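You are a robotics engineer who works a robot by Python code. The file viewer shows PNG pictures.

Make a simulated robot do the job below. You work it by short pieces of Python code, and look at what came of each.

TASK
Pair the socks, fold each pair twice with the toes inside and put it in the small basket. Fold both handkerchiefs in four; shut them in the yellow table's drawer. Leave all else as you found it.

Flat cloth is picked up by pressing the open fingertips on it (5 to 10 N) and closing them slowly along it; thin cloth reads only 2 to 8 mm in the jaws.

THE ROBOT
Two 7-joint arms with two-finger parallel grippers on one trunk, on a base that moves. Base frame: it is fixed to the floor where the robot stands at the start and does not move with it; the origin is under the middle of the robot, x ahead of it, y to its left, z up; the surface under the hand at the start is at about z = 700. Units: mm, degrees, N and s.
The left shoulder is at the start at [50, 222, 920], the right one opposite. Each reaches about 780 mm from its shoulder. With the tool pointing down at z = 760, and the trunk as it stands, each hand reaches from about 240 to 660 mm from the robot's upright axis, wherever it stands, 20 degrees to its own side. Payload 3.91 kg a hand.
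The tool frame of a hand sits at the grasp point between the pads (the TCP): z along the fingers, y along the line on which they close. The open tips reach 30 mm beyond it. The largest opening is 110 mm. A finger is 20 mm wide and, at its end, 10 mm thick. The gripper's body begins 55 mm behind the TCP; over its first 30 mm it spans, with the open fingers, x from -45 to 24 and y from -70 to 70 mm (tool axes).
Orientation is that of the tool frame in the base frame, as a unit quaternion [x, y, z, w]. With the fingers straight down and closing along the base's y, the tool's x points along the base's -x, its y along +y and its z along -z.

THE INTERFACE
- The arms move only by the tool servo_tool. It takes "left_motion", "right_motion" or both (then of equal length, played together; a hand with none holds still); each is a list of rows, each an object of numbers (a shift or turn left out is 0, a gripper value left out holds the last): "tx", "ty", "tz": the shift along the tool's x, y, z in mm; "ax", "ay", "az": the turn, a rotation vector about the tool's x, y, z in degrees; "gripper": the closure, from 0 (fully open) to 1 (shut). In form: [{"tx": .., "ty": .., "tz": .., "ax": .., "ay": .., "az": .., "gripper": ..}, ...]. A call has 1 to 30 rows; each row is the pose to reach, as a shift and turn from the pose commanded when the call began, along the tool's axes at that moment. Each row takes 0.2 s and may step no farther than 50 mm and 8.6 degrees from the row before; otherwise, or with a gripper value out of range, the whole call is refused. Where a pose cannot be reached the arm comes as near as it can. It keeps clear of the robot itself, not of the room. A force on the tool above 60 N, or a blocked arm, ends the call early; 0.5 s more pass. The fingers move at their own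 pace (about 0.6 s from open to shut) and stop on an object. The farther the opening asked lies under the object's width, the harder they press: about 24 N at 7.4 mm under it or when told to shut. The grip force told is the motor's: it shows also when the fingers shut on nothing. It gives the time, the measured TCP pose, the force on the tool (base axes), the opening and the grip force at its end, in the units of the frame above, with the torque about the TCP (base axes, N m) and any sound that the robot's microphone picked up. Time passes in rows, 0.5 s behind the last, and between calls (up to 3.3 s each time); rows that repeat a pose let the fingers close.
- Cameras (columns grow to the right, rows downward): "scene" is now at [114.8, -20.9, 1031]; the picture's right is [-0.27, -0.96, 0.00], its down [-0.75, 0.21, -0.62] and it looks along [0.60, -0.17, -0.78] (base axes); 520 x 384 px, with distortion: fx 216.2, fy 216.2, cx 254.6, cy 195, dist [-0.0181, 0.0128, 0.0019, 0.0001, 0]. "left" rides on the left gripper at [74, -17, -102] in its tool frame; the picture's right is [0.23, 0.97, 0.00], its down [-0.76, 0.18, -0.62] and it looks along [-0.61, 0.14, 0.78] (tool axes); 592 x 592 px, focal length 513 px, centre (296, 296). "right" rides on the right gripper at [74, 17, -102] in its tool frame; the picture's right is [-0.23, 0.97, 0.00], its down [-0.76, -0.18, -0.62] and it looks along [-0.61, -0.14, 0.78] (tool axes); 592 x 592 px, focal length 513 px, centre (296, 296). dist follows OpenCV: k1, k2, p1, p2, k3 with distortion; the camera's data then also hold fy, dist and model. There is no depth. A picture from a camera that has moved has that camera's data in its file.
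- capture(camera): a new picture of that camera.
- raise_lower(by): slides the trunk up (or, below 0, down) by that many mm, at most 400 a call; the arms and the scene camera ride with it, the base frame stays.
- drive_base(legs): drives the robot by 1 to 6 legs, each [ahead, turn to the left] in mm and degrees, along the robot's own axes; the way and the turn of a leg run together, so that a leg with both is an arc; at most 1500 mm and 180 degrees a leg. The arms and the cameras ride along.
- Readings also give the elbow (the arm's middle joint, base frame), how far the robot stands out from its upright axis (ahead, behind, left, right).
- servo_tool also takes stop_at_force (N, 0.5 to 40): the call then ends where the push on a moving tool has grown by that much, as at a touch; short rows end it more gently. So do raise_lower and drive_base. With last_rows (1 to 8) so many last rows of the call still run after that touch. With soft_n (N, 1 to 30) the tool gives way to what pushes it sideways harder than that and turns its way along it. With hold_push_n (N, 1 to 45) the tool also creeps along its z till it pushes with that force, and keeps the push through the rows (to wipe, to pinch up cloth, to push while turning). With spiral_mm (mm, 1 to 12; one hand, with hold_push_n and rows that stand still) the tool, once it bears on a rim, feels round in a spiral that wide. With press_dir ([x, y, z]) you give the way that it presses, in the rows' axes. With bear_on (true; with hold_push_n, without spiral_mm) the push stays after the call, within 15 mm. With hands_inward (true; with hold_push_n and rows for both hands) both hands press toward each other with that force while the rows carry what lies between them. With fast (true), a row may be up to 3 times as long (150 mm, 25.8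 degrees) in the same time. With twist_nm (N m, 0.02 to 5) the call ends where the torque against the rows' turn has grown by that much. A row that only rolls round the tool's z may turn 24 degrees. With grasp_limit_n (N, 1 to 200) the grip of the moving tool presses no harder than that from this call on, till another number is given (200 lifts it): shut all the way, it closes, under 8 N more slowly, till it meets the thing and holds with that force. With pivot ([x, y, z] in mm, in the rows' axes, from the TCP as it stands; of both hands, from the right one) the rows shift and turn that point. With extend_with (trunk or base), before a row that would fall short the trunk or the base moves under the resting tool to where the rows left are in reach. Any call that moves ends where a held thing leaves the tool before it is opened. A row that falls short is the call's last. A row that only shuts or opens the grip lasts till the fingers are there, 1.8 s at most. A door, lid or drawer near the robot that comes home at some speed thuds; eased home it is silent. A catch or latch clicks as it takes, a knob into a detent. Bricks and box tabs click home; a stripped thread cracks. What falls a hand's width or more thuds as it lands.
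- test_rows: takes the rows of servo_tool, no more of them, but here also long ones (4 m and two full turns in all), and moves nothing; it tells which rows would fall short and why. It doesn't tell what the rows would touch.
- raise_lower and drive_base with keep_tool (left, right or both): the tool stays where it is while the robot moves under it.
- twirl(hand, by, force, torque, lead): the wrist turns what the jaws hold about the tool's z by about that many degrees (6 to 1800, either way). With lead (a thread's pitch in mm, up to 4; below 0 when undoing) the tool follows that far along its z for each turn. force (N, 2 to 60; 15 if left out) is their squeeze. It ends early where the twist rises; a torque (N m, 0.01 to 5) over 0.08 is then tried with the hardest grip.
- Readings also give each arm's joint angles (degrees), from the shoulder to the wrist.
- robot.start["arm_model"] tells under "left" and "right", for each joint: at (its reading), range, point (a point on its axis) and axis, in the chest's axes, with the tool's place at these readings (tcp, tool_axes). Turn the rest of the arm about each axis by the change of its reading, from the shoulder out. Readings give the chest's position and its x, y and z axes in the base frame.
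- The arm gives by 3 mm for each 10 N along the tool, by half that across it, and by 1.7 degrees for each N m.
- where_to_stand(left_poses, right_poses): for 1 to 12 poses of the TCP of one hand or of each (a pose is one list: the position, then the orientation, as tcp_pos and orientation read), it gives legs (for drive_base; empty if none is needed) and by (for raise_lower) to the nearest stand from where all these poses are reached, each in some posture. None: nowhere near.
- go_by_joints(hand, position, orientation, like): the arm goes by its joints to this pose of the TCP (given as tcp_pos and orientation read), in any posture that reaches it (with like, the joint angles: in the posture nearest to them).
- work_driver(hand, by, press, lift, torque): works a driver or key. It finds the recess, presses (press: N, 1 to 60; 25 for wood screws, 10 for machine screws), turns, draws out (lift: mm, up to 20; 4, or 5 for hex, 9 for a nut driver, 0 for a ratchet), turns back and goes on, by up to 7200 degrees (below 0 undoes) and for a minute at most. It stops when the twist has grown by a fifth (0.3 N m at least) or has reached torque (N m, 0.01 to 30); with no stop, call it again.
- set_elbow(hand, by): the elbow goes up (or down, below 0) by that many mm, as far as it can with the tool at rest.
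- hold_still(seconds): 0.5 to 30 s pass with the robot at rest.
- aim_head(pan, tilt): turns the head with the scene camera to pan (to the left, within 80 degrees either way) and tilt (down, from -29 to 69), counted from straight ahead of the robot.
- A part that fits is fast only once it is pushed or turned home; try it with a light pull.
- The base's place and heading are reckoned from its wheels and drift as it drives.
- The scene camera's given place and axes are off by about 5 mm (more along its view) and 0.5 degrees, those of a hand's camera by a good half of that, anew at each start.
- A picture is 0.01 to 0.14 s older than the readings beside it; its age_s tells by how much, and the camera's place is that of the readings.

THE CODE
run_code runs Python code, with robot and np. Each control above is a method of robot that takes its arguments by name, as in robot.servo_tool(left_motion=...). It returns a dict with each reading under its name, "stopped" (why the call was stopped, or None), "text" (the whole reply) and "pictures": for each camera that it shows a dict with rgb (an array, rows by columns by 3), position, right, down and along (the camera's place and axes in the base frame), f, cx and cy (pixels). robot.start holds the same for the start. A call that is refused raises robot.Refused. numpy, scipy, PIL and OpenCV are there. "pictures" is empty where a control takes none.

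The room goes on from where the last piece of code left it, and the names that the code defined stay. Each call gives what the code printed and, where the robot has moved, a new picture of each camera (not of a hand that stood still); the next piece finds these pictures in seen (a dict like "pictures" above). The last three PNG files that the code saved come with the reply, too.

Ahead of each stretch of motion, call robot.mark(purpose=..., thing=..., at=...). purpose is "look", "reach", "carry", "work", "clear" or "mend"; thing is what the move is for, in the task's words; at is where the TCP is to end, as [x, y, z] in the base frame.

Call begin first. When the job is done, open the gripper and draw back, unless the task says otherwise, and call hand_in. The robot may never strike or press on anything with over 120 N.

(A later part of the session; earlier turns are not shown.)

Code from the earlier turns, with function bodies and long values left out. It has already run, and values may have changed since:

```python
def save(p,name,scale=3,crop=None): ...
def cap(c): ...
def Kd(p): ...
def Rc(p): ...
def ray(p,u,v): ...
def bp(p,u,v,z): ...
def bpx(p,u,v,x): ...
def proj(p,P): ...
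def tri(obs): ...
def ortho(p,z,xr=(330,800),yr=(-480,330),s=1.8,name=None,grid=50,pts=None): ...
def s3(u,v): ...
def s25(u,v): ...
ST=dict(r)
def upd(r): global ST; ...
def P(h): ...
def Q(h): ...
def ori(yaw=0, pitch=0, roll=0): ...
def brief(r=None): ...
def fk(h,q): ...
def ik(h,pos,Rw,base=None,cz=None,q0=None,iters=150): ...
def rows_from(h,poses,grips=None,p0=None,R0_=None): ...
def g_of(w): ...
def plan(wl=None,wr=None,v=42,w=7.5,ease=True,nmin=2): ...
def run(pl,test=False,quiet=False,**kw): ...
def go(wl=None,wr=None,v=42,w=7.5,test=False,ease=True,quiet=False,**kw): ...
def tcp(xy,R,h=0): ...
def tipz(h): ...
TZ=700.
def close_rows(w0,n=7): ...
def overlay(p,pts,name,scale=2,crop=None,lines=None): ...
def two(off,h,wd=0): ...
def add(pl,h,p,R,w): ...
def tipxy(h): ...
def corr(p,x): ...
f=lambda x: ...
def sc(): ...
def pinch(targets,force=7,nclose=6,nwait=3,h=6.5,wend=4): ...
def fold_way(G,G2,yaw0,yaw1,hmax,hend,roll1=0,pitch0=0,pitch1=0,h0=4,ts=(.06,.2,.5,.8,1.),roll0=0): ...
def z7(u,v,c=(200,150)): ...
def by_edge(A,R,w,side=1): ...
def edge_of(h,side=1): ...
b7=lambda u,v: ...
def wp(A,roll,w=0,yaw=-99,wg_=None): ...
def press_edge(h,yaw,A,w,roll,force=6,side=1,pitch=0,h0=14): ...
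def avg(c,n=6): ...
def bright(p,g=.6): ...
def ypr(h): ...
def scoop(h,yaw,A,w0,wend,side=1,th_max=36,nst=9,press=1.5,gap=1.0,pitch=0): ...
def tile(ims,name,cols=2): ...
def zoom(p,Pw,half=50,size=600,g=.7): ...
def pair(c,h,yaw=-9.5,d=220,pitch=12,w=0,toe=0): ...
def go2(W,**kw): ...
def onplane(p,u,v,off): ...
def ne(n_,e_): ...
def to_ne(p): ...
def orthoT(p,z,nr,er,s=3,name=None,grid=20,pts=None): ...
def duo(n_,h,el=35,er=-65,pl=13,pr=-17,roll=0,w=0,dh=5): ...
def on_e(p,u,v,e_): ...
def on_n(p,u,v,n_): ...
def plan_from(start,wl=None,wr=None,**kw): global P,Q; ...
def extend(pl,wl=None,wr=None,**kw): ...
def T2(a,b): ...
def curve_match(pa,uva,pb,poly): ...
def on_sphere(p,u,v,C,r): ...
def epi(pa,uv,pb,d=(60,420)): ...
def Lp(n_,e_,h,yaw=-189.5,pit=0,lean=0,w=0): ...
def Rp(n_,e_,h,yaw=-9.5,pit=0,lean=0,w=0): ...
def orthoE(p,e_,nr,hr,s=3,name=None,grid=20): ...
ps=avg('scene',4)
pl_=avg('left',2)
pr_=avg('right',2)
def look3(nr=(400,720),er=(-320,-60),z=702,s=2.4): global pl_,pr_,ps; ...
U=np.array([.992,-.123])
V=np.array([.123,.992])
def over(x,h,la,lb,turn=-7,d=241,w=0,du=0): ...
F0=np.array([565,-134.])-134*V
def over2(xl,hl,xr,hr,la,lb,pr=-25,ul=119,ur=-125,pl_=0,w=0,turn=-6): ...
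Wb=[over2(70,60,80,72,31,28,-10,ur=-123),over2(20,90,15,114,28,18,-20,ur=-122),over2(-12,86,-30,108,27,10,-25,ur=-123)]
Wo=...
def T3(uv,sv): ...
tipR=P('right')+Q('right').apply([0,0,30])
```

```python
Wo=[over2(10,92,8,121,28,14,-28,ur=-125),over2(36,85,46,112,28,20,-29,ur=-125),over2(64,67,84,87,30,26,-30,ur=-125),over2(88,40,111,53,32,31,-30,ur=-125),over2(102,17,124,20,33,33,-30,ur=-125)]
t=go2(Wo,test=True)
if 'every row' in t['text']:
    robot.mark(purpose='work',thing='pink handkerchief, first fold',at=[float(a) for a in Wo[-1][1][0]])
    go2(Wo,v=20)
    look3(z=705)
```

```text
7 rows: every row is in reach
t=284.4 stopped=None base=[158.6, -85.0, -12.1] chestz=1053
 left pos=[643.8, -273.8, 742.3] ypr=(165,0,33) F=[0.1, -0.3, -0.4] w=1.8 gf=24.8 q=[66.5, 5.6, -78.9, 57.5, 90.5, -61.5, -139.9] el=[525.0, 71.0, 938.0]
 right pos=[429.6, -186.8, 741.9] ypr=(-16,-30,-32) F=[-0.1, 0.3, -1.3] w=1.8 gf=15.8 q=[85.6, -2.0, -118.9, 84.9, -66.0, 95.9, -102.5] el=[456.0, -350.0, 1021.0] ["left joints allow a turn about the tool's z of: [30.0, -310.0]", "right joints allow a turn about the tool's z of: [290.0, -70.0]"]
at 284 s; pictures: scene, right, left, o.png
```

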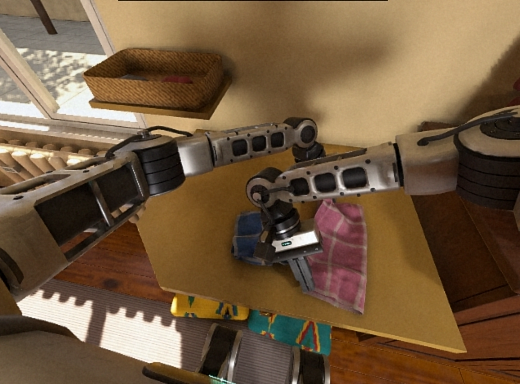

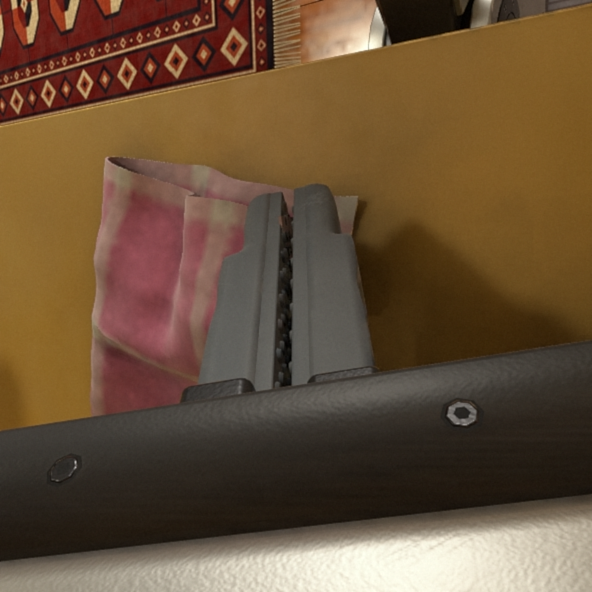

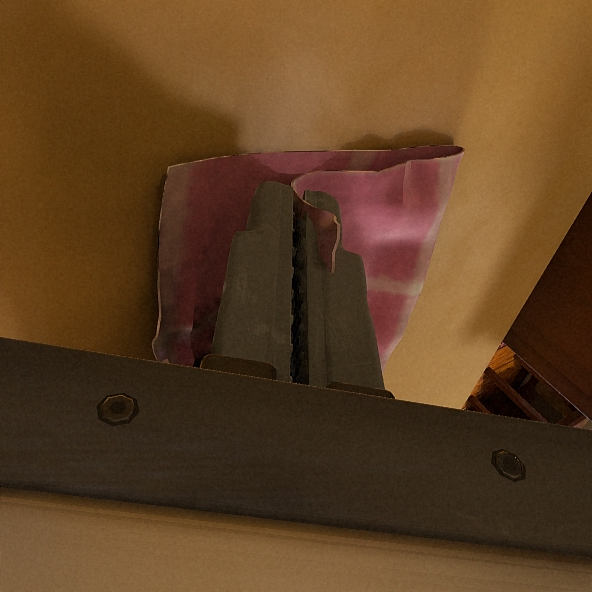

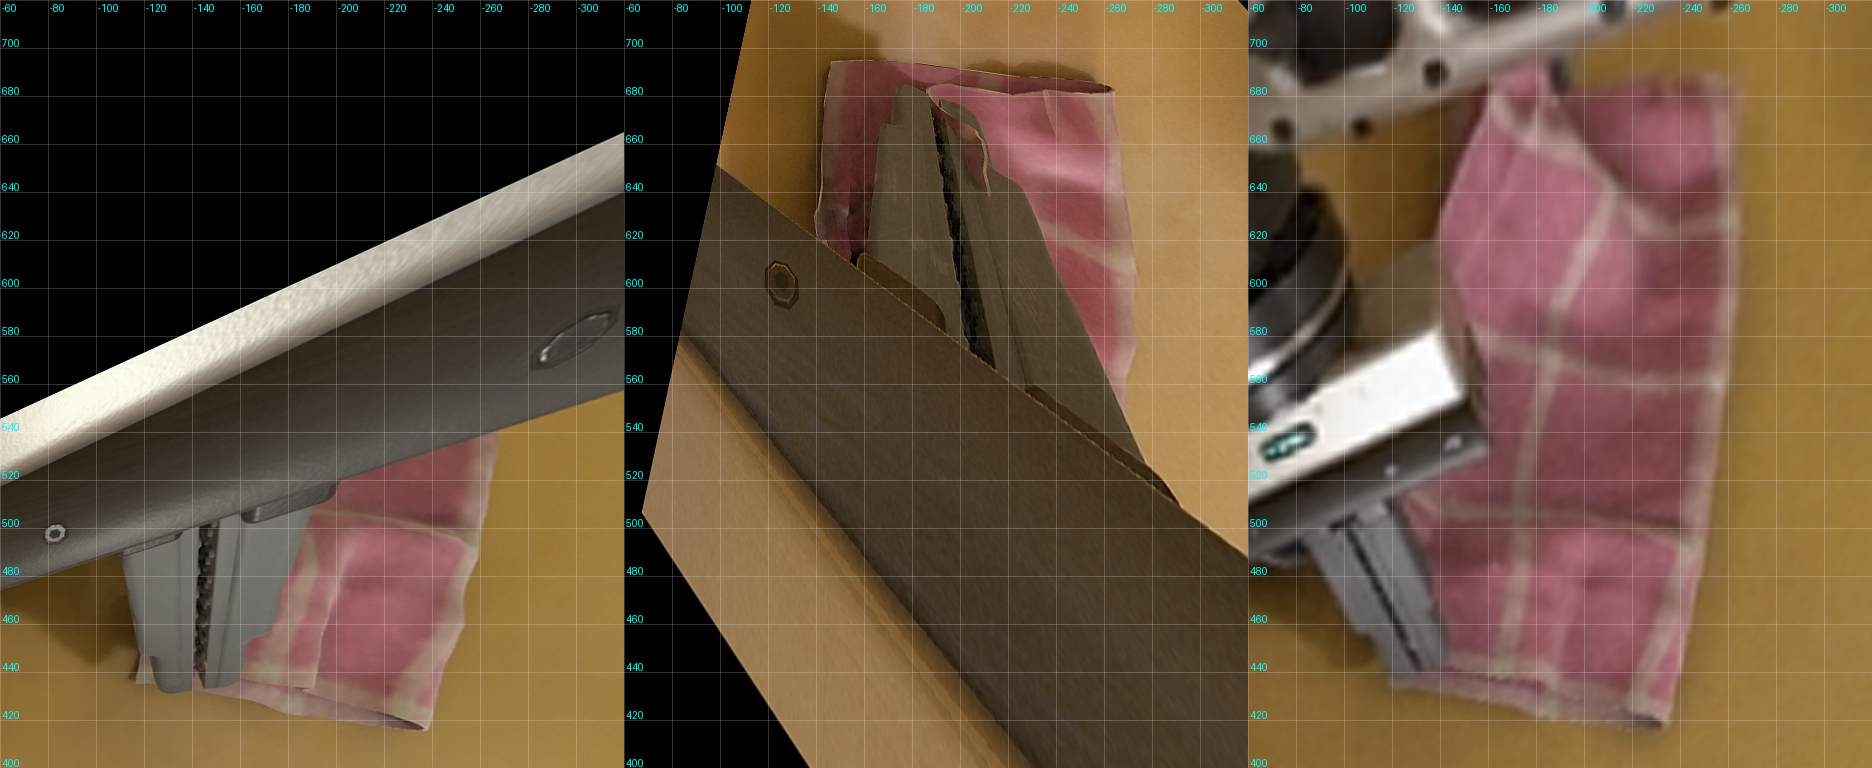

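```python
Wo=[over2(62,48,84,56,31,28,-30,ur=-125),over2(24,58,42,72,29,22,-30,ur=-125),over2(48,42,68,52,31,28,-30,ur=-125),over2(76,22,98,26,33,33,-30,ur=-125),over2(87,12,110,15,34,34,-30,ul=121,ur=-125)]
robot.mark(purpose='work',thing='pink handkerchief, first fold: match the edges',at=[float(a) for a in Wo[-1][1][0]])
go2(Wo,v=20)
look3(z=705)
```

```text
t=287.2 stopped=None base=[158.6, -85.0, -12.1] chestz=1053
 left pos=[641.9, -289.7, 737.4] ypr=(164,-0,34) F=[-0.6, -0.9, 0.3] w=1.8 gf=23.5 q=[65.8, 2.6, -78.3, 53.8, 90.5, -60.4, -141.9] el=[521.0, 57.0, 934.0]
 right pos=[424.8, -199.4, 736.3] ypr=(-15,-30,-34) F=[-0.9, -0.8, -1.4] w=1.8 gf=15.2 q=[85.2, -1.1, -120.1, 86.1, -67.1, 96.4, -102.7] el=[455.0, -355.0, 1018.0] ["left joints allow a turn about the tool's z of: [30.0, -310.0]", "right joints allow a turn about the tool's z of: [290.0, -70.0]"]
at 287 s; pictures: scene, right, left, o.png
```

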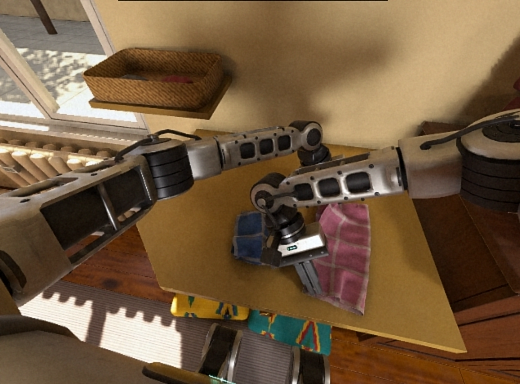

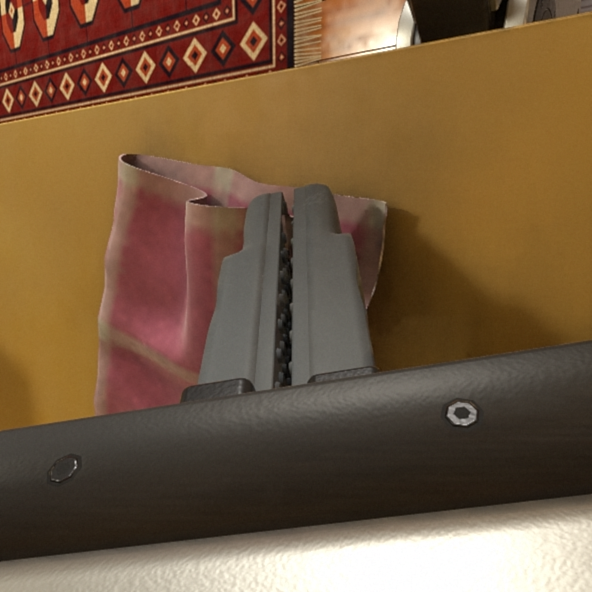

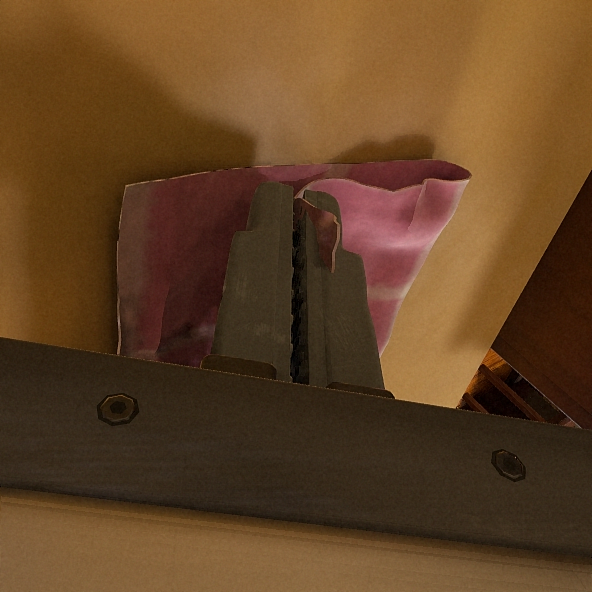

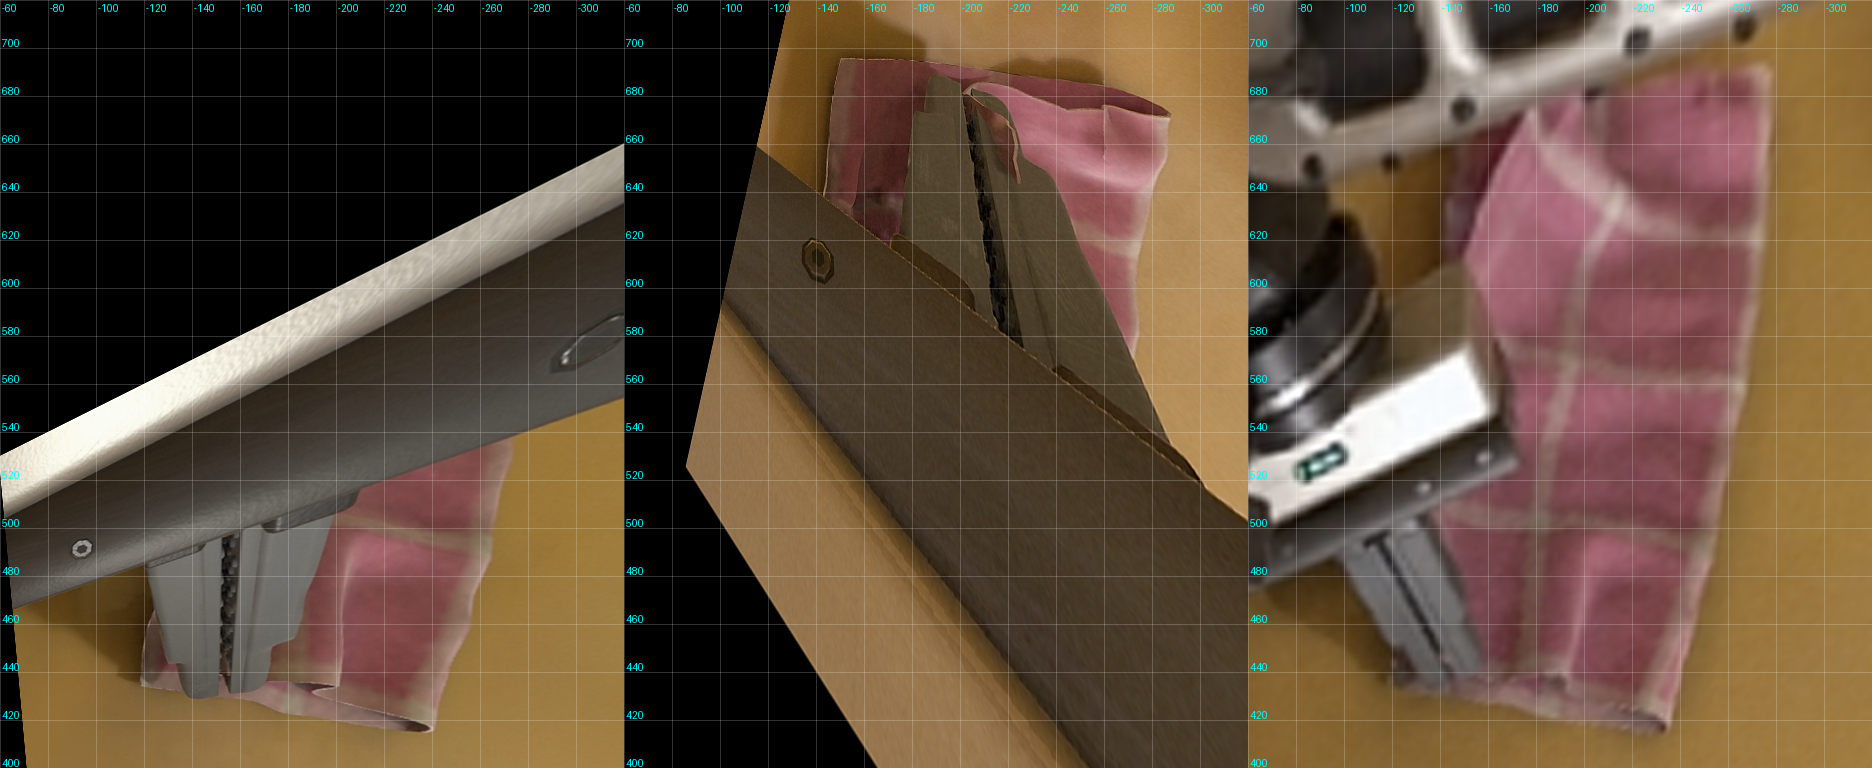

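```python
pl={'left':([],[]),'right':([],[])}
U3=np.r_[ne(*U),0];V3=np.r_[ne(*V),0]
for h,sg,out in (('left',1,1),('right',-1,-1)):
    R=Q(h);y=R.apply([0,1,0])*sg;p0=P(h)-3*V3
    add(pl,h,p0+y*5,R,12);add(pl,h,p0+y*8+out*U3*2,R,18)
    add(pl,h,p0+y*8+out*U3*16+[0,0,2],R,18);add(pl,h,p0+y*8+out*U3*32+[0,0,8],R,20)
aL=Lp(712,-178,60,-186,0,24,26);aR=Rp(402,-135,65,-26,-20,22,26)
extend(pl,[aL],[aR],v=26)
t=run(pl,test=True)
if 'every row' in t['text']:
    robot.mark(purpose='clear',thing='pink handkerchief',at=[float(a) for a in aL[0]])
    run(pl)
    look3(z=705)
```

```text
9 rows: every row is in reach
t=289.4 stopped=None base=[158.6, -85.0, -12.1] chestz=1053
 left pos=[674.5, -280.2, 787.2] ypr=(174,-0,24) F=[0.0, -0.1, -1.2] w=26.2 gf=0.1 q=[74.5, 0.7, -79.9, 52.1, 85.8, -68.0, -126.2] el=[532.0, 44.0, 976.0]
 right pos=[388.0, -193.9, 791.6] ypr=(-26,-20,-22) F=[-0.3, -0.9, -1.6] w=26.4 gf=0.0 q=[94.3, 12.2, -113.2, 111.2, -67.8, 82.8, -77.8] el=[440.0, -421.0, 1067.0] ["left joints allow a turn about the tool's z of: [40.0, -300.0]", "right joints allow a turn about the tool's z of: [280.0, -100.0]"]
at 289 s; pictures: scene, right, left, o.png
```

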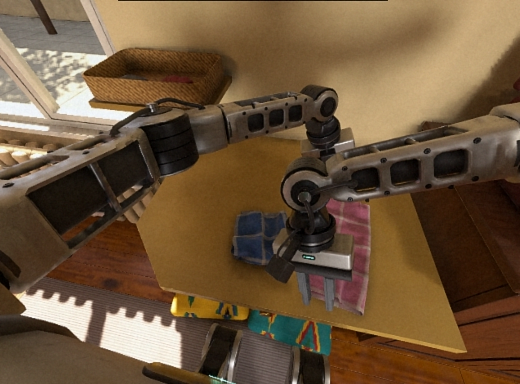

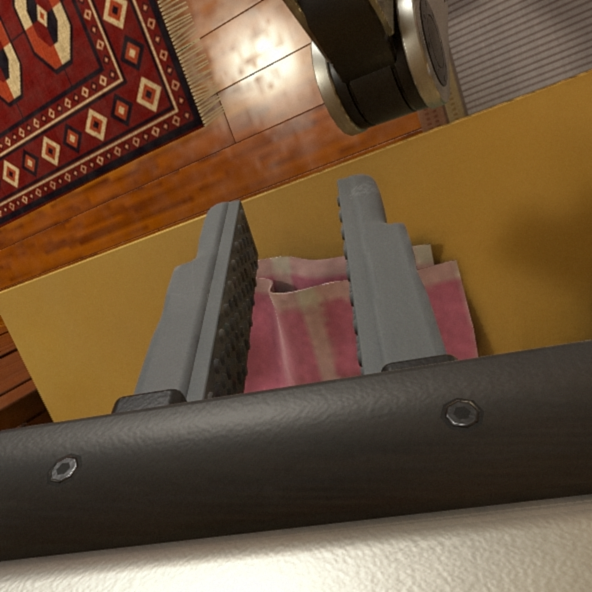

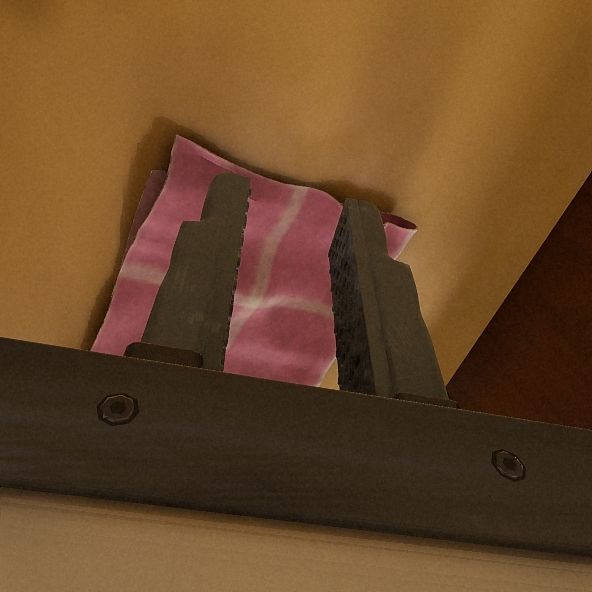

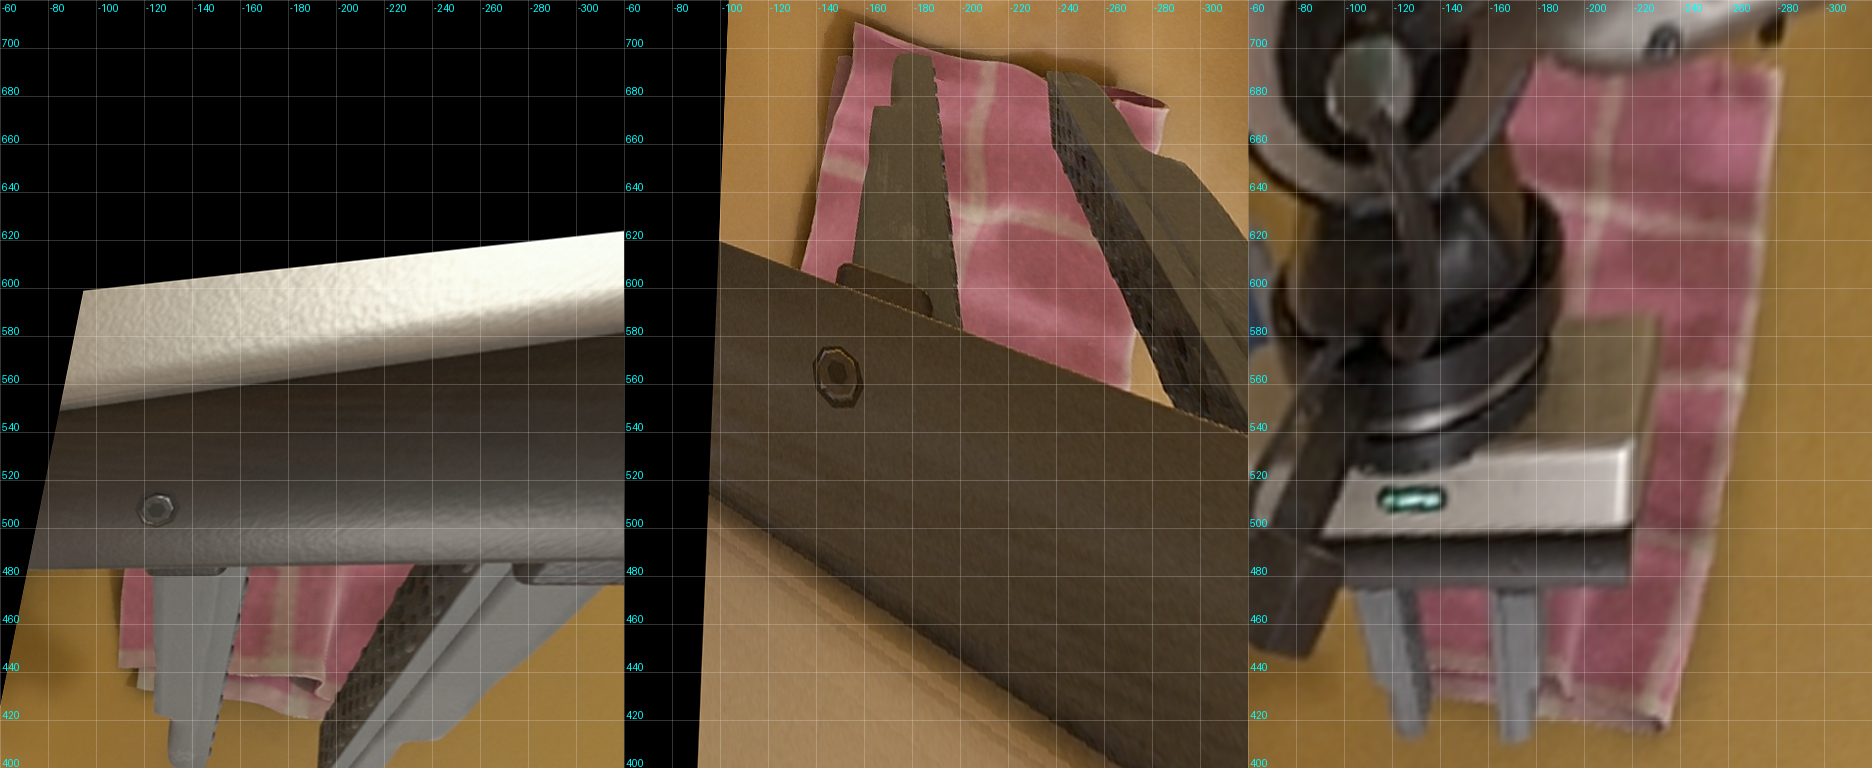

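```python
YP=-106.
def hp(n_,e_,h,yaw,pit,roll=0,w=0):
    R=ori(yaw,pit,roll);return (tcp(ne(n_,e_),R,h),R,w)
WL=[hp(655,-145,62,-140,10,12,36),hp(568,-136,24,YP,13,0,40)]
WR=[hp(462,-215,66,-72,-20,-8,36),hp(557,-245,24,YP,-17,0,36)]
t=go(WL,WR,test=True)
if 'every row' in t['text']:
    robot.mark(purpose='reach',thing='pink handkerchief, middle line',at=[float(a) for a in WL[-1][0]])
    go(WL,WR,w=8)
    look3((470,660),(-300,-90),z=704,s=3);save(bright(pl_,.7),'l.png',2)
```

```text
14 rows: every row is in reach
t=292.5 stopped=None base=[158.6, -85.0, -12.1] chestz=1055
 left pos=[539.9, -220.6, 756.6] ypr=(-106,13,-0) F=[0.7, 1.4, -0.7] w=40.3 gf=0.0 q=[70.6, 13.0, -88.0, 91.5, 74.8, -75.6, -16.3] el=[536.0, 108.0, 958.0]
 right pos=[506.7, -342.2, 756.2] ypr=(-106,-17,0) F=[0.0, 0.2, -0.6] w=36.5 gf=0.0 q=[95.4, 52.5, -120.4, 112.3, -87.8, 49.6, -30.8] el=[305.0, -577.0, 1063.0] ["left joints allow a turn about the tool's z of: [150.0, -220.0]", "right joints allow a turn about the tool's z of: [200.0, -140.0]"]
at 293 s; pictures: scene, right, left, o.png, l.png
```

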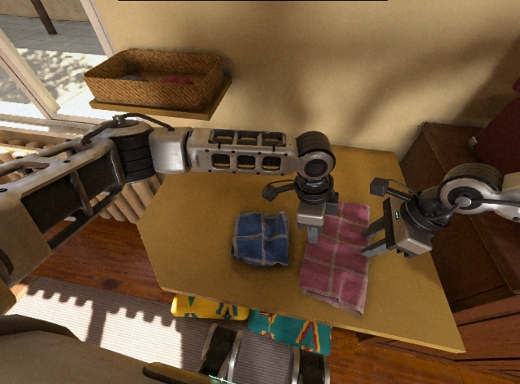

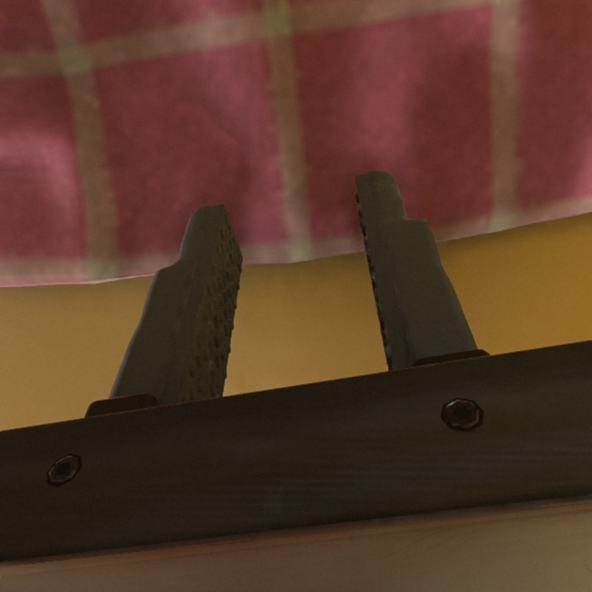

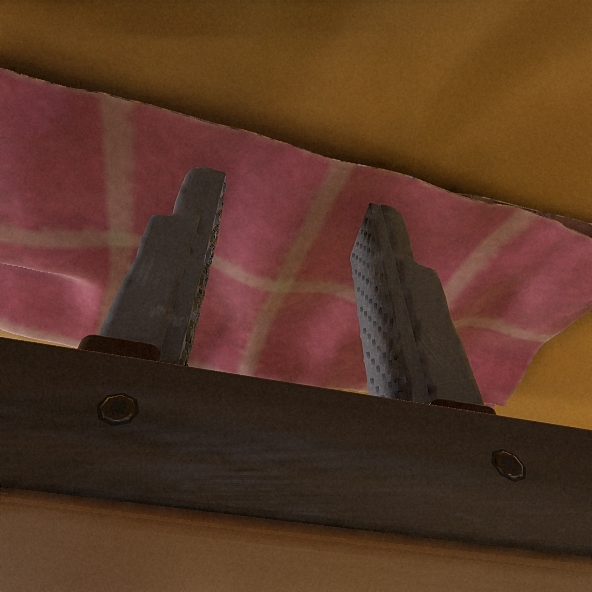

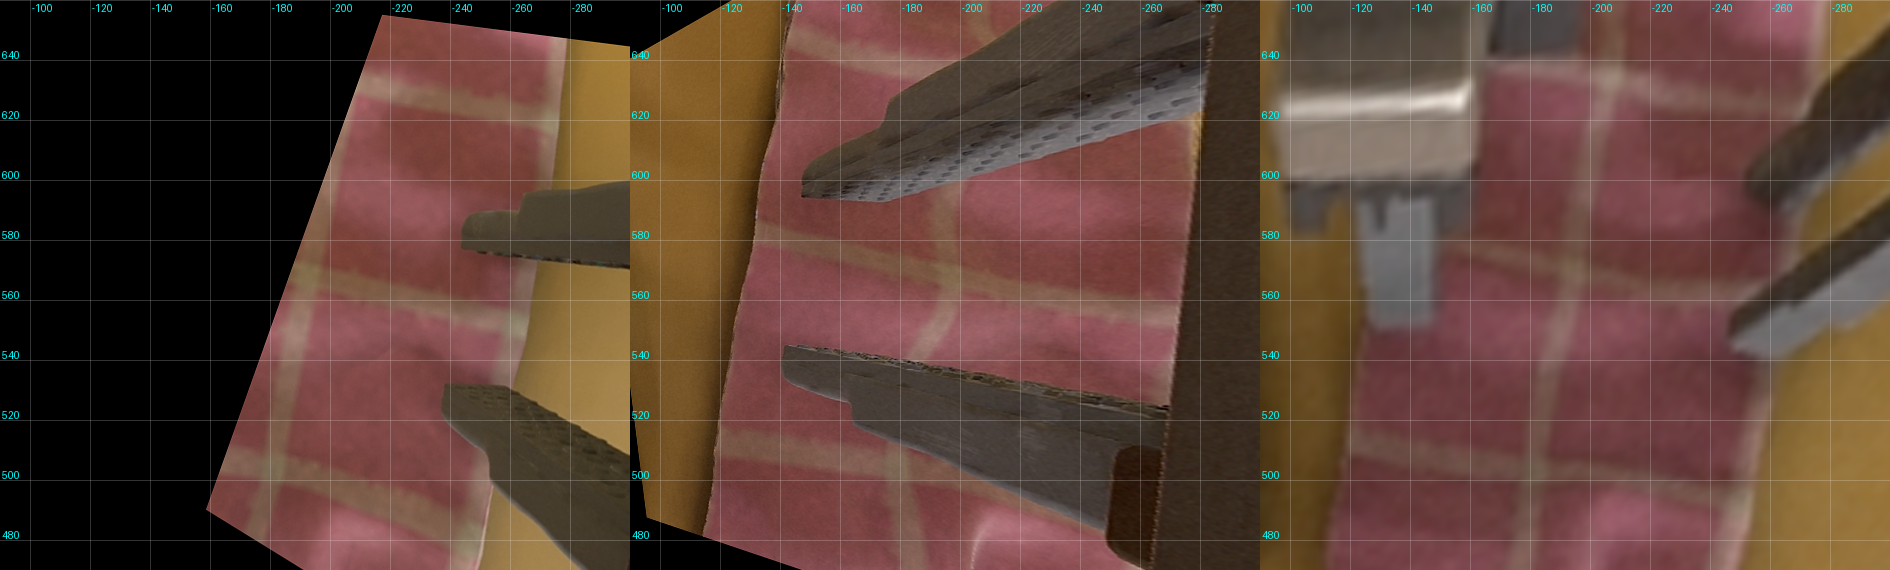

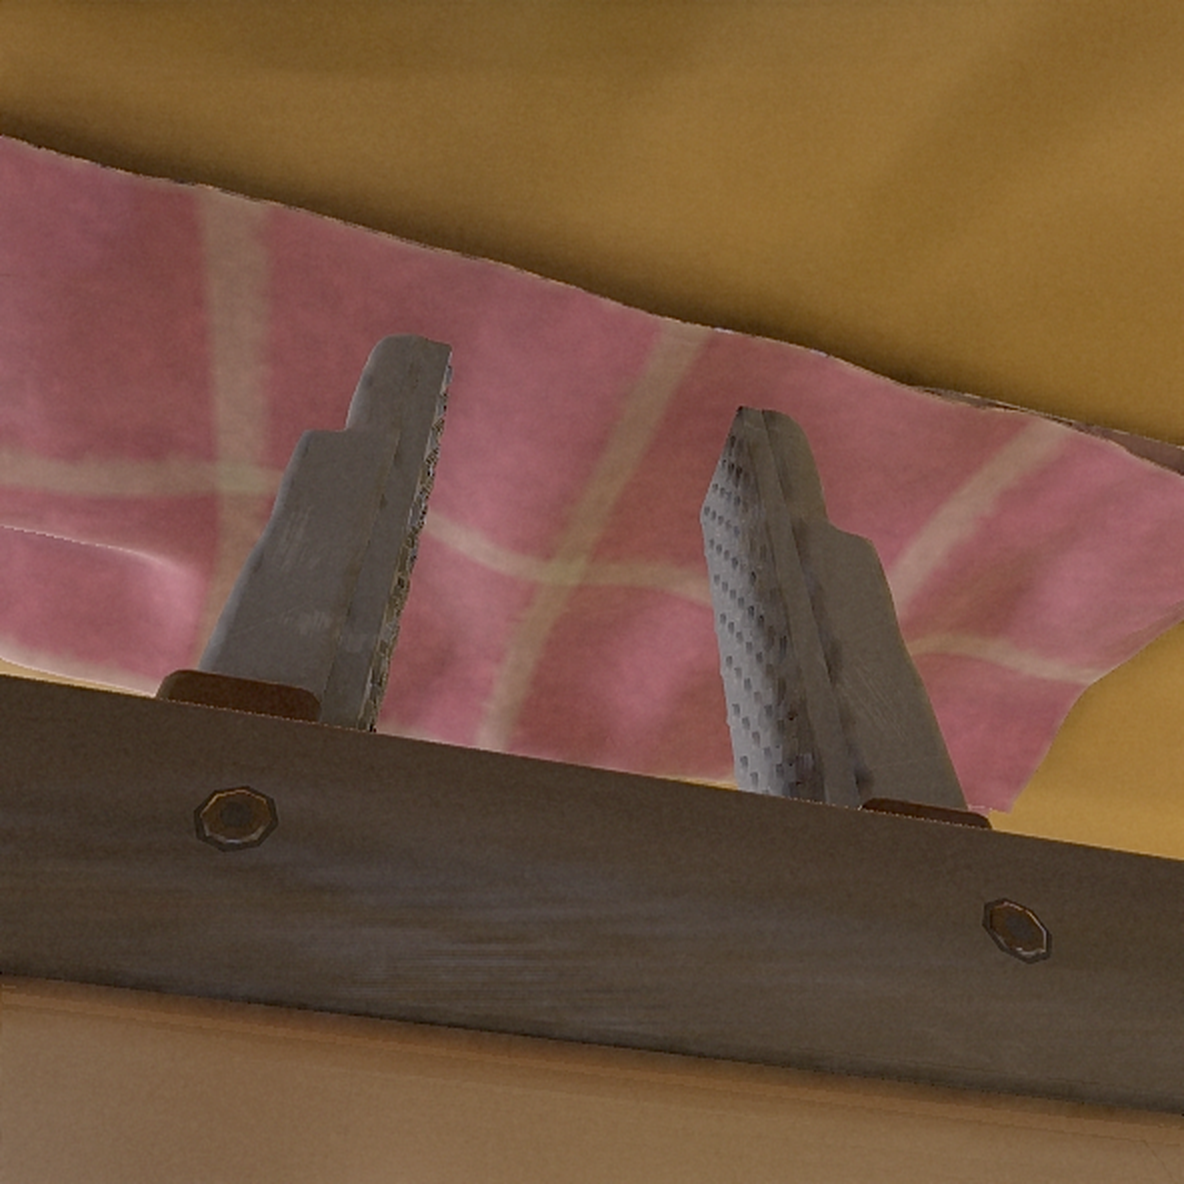

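```python
YP=-108.
Rb=ori(YP,-16,0);Ra=ori(YP,13,0)
robot.mark(purpose='reach',thing='pink handkerchief, pinch at the middle line',at=[float(a) for a in tcp(ne(553,-246),Rb,2)])
pinch({'right':(ne(553,-246),Rb,36,0)},force=7,h=3,nclose=7)
r=upd(robot.servo_tool(right_motion=[{'gripper':1.0}])) if ST['right_finger_force']<12 else None
V2=np.array([np.sin(np.radians(8.5)),np.cos(np.radians(8.5))]);c0=np.array([570,-139.])
def lp(dv,h,w=40): c=c0+dv*V2;return (tcp(ne(*c),Ra,h),Ra,w)
pl={'left':([],[])}
for dv,h in ((-2,14),(-3,5),(-3,.8),(-8,.6),(-14,.6),(-16,1.5),(-16,8),(-6,13),(0,14)): add(pl,'left',*lp(dv,h))
robot.mark(purpose='work',thing='pink handkerchief, bare the lower edge',at=[float(a) for a in lp(0,14)[0]])
run(pl)
pl_=avg('left',4);save(bright(pl_,.7),'l.png',2)
orthoT(bright(pl_,.7),703,(500,650),(-190,-100),6,'o.png',grid=10)
```

```text
t=297.3 stopped=None base=[158.6, -85.0, -12.1] chestz=1055
 left pos=[539.6, -221.4, 756.6] ypr=(-106,13,-0) F=[1.3, 0.8, -2.1] w=40.3 gf=0.1 q=[70.6, 12.9, -88.0, 91.3, 74.7, -75.6, -16.3] el=[536.0, 107.0, 958.0]
 right pos=[502.3, -339.6, 733.2] ypr=(-108,-16,-0) F=[-0.1, -1.9, 7.2] w=2.1 gf=23.4 q=[92.4, 51.2, -121.4, 111.8, -92.5, 47.3, -25.8] el=[311.0, -573.0, 1053.0] ["right joints allow a turn about the tool's z of: [190.0, -140.0]"]
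{'right': 701.6}
t=299.6 stopped=None base=[158.6, -85.0, -12.1] chestz=1053
 left pos=[541.5, -224.3, 745.7] ypr=(-108,13,-0) F=[0.3, 0.2, -1.1] w=40.3 gf=0.0 q=[70.6, 12.1, -89.4, 89.4, 75.3, -74.0, -18.7] el=[535.0, 103.0, 955.0]
 right pos=[502.3, -339.7, 733.2] ypr=(-108,-16,-0) F=[0.1, -1.8, 7.1] w=2.1 gf=24.2 q=[92.6, 51.3, -121.3, 112.0, -92.3, 47.5, -25.8] el=[310.0, -574.0, 1052.0] ["left joints allow a turn about the tool's z of: [150.0, -220.0]"]
at 300 s; pictures: scene, right, left, l.png, o.png
```

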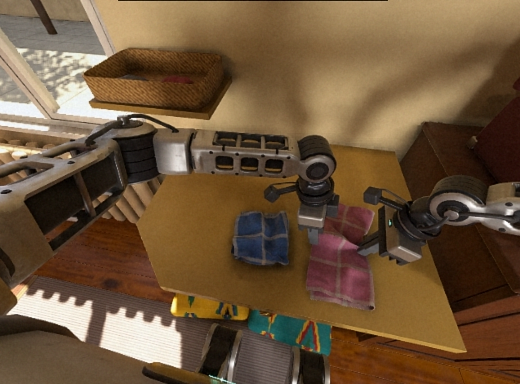

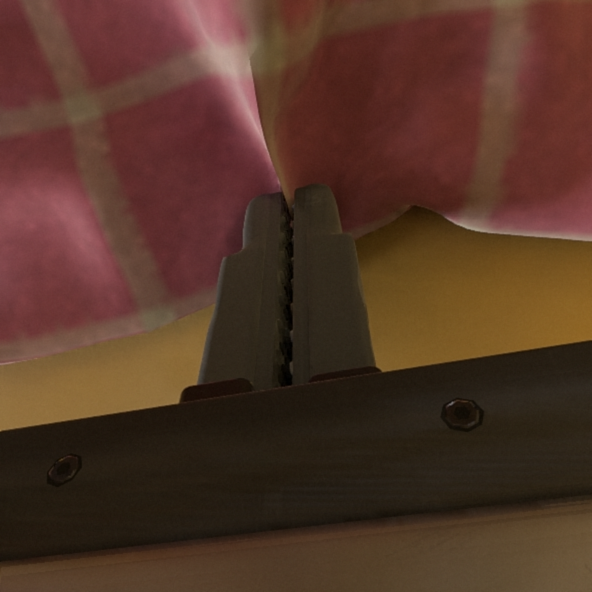

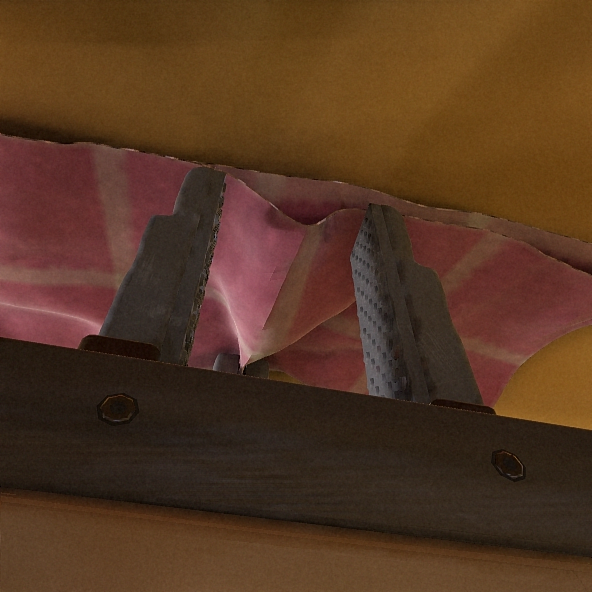

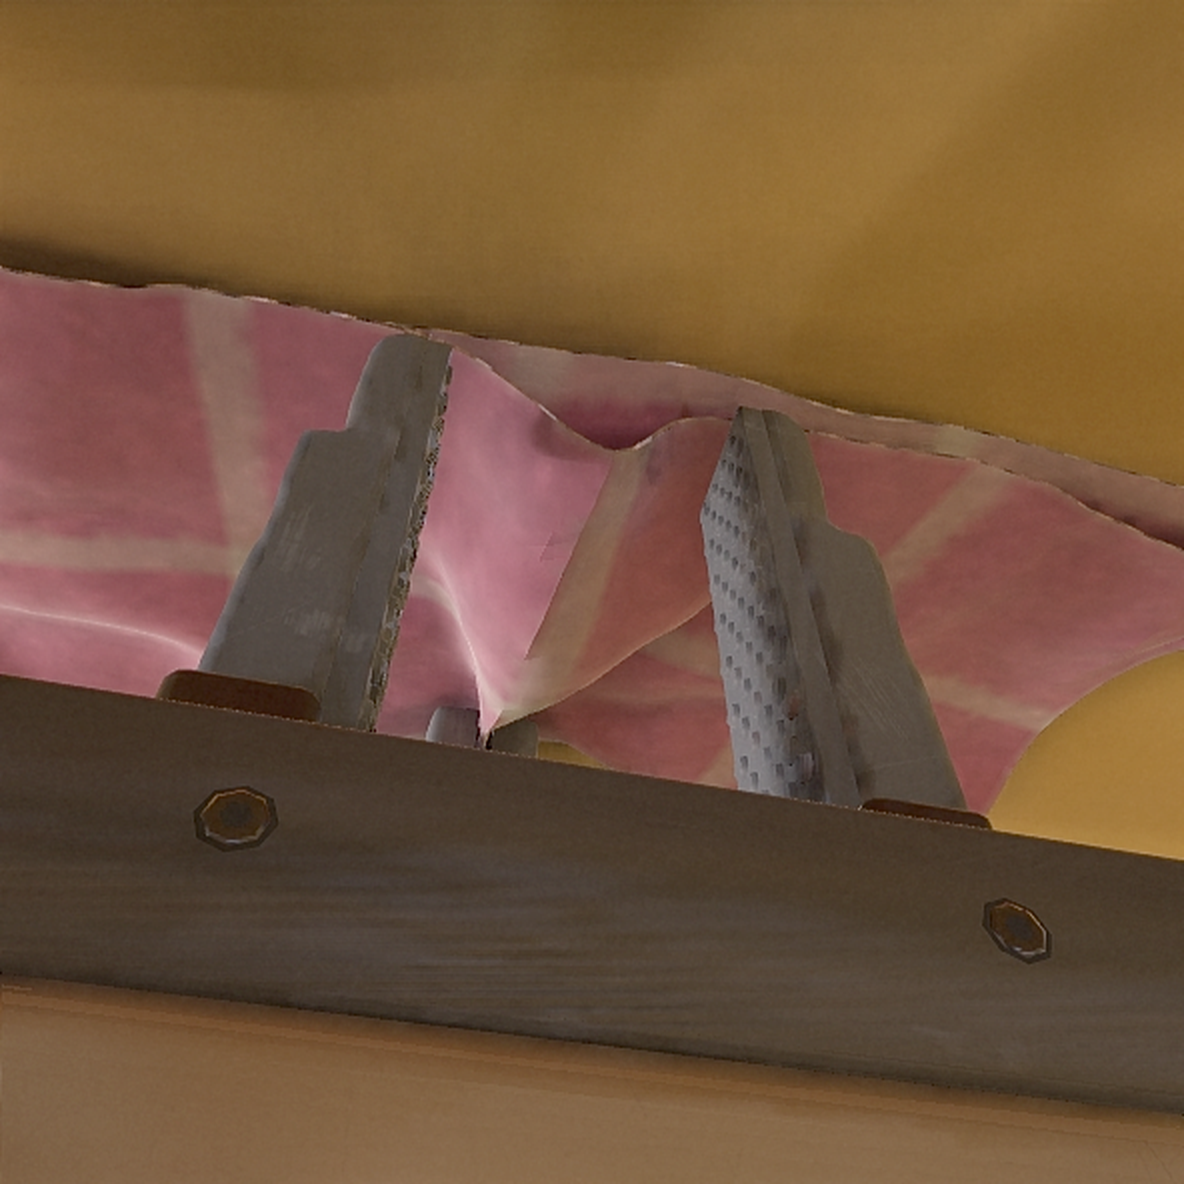

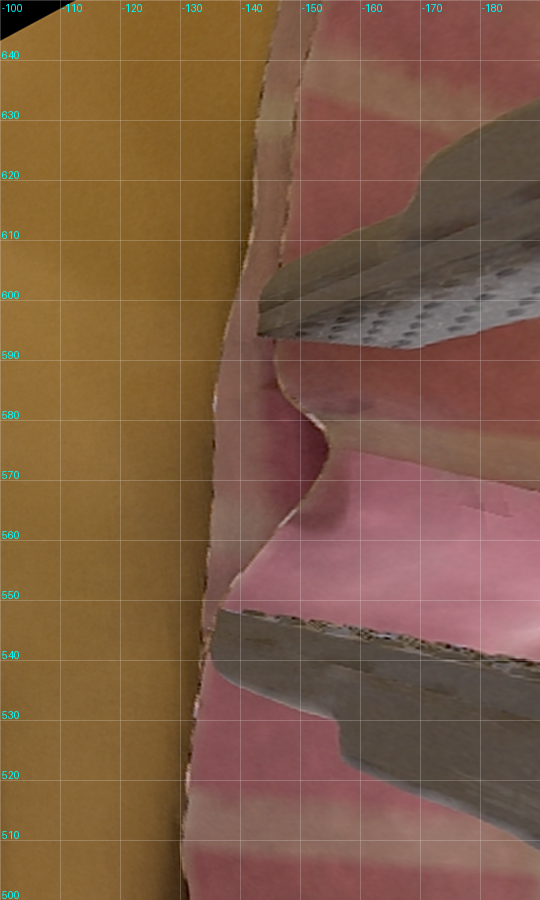

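```python
Rr=ori(YP,13,8);c0=np.array([567,-142.])
def lq(dv,h,R,w=40):
    c=c0+dv*V2;p=tcp(ne(*c),R,h);p[2]+=(w/2+8)*abs(R.apply([0,1,0])[2]);return (p,R,w)
pl={'left':([],[])}
for dv,h,R in ((-2,8,ori(YP,13,4)),(-3,2,Rr),(-3,.4,Rr),(-9,.3,Rr),(-16,.3,Rr),(-17,1.2,Rr),(-17,8,Rr),(-7,13,ori(YP,13,3)),(-1,14,Ra)): add(pl,'left',*lq(dv,h,R))
run(pl)
pl_=avg('left',4);save(bright(pl_,.7),'l.png',2)
orthoT(bright(pl_,.7),703,(500,650),(-190,-100),6,'o.png',grid=10)
```

```text
t=301.7 stopped=None base=[158.6, -85.0, -12.1] chestz=1053
 left pos=[537.6, -228.3, 745.4] ypr=(-108,13,0) F=[-0.3, 0.0, -0.1] w=40.3 gf=0.0 q=[70.3, 11.3, -89.3, 89.3, 74.7, -74.4, -18.2] el=[535.0, 99.0, 954.0]
 right pos=[502.3, -339.7, 733.2] ypr=(-108,-16,-0) F=[0.2, -1.8, 6.8] w=2.1 gf=23.6 q=[92.6, 51.3, -121.3, 112.0, -92.3, 47.5, -25.8] el=[310.0, -574.0, 1052.0] ["left joints allow a turn about the tool's z of: [150.0, -220.0]"]
at 302 s; pictures: scene, left, l.png, o.png
```

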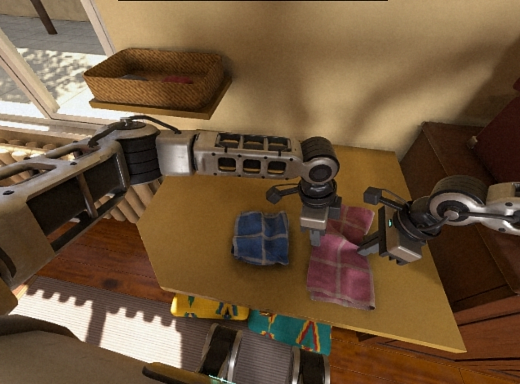

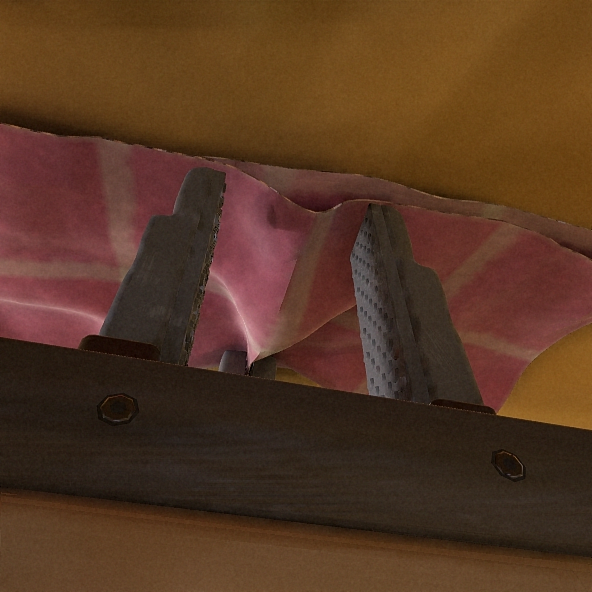

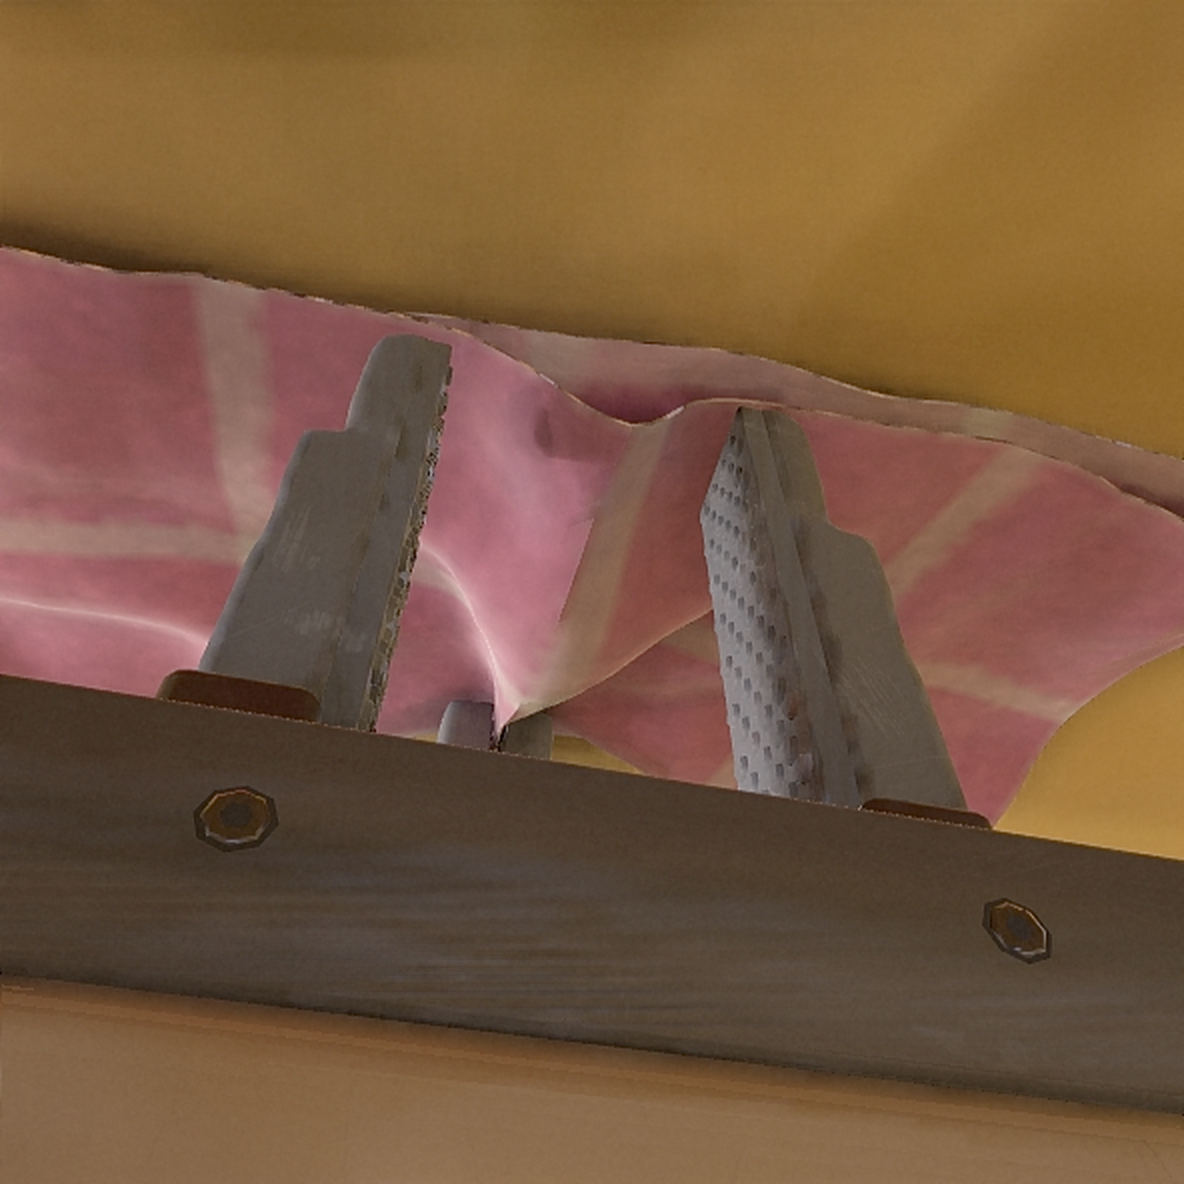

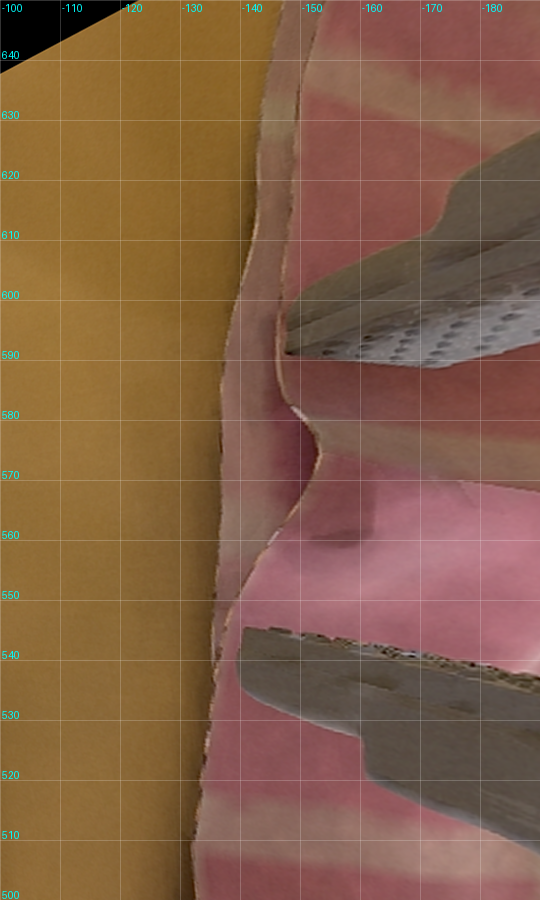

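```python
Ra=ori(-103,13,0)
robot.mark(purpose='reach',thing='pink handkerchief, pinch both layers',at=[float(a) for a in tcp(ne(550,-145),Ra,1)])
pinch({'left':(ne(567,-145.3),Ra,40,-1)},force=9,h=2,nclose=8)
if ST['left_finger_force']<12: brief(upd(robot.servo_tool(left_motion=[{'tz':-1.,'gripper':1.0}])))
pl_=avg('left',4);save(bright(pl_,.6),'l.png',2)
```

```text
t=305.0 stopped=None base=[158.6, -85.0, -12.1] chestz=1053
 left pos=[520.2, -228.7, 732.8] ypr=(-103,13,0) F=[2.9, -0.3, 8.6] w=10.2 gf=22.5 q=[67.9, 11.5, -90.1, 92.5, 70.2, -73.5, -9.2] el=[530.0, 100.9, 942.0]
 right pos=[502.2, -339.6, 733.2] ypr=(-108,-16,0) F=[0.6, -2.0, 6.7] w=2.1 gf=23.9 q=[92.6, 51.3, -121.3, 112.0, -92.3, 47.5, -25.8] el=[310.0, -574.0, 1052.0] ["left joints allow a turn about the tool's z of: [160.0, -210.0]"]
{'left': 701.3}
at 305 s; pictures: scene, left, l.png
```

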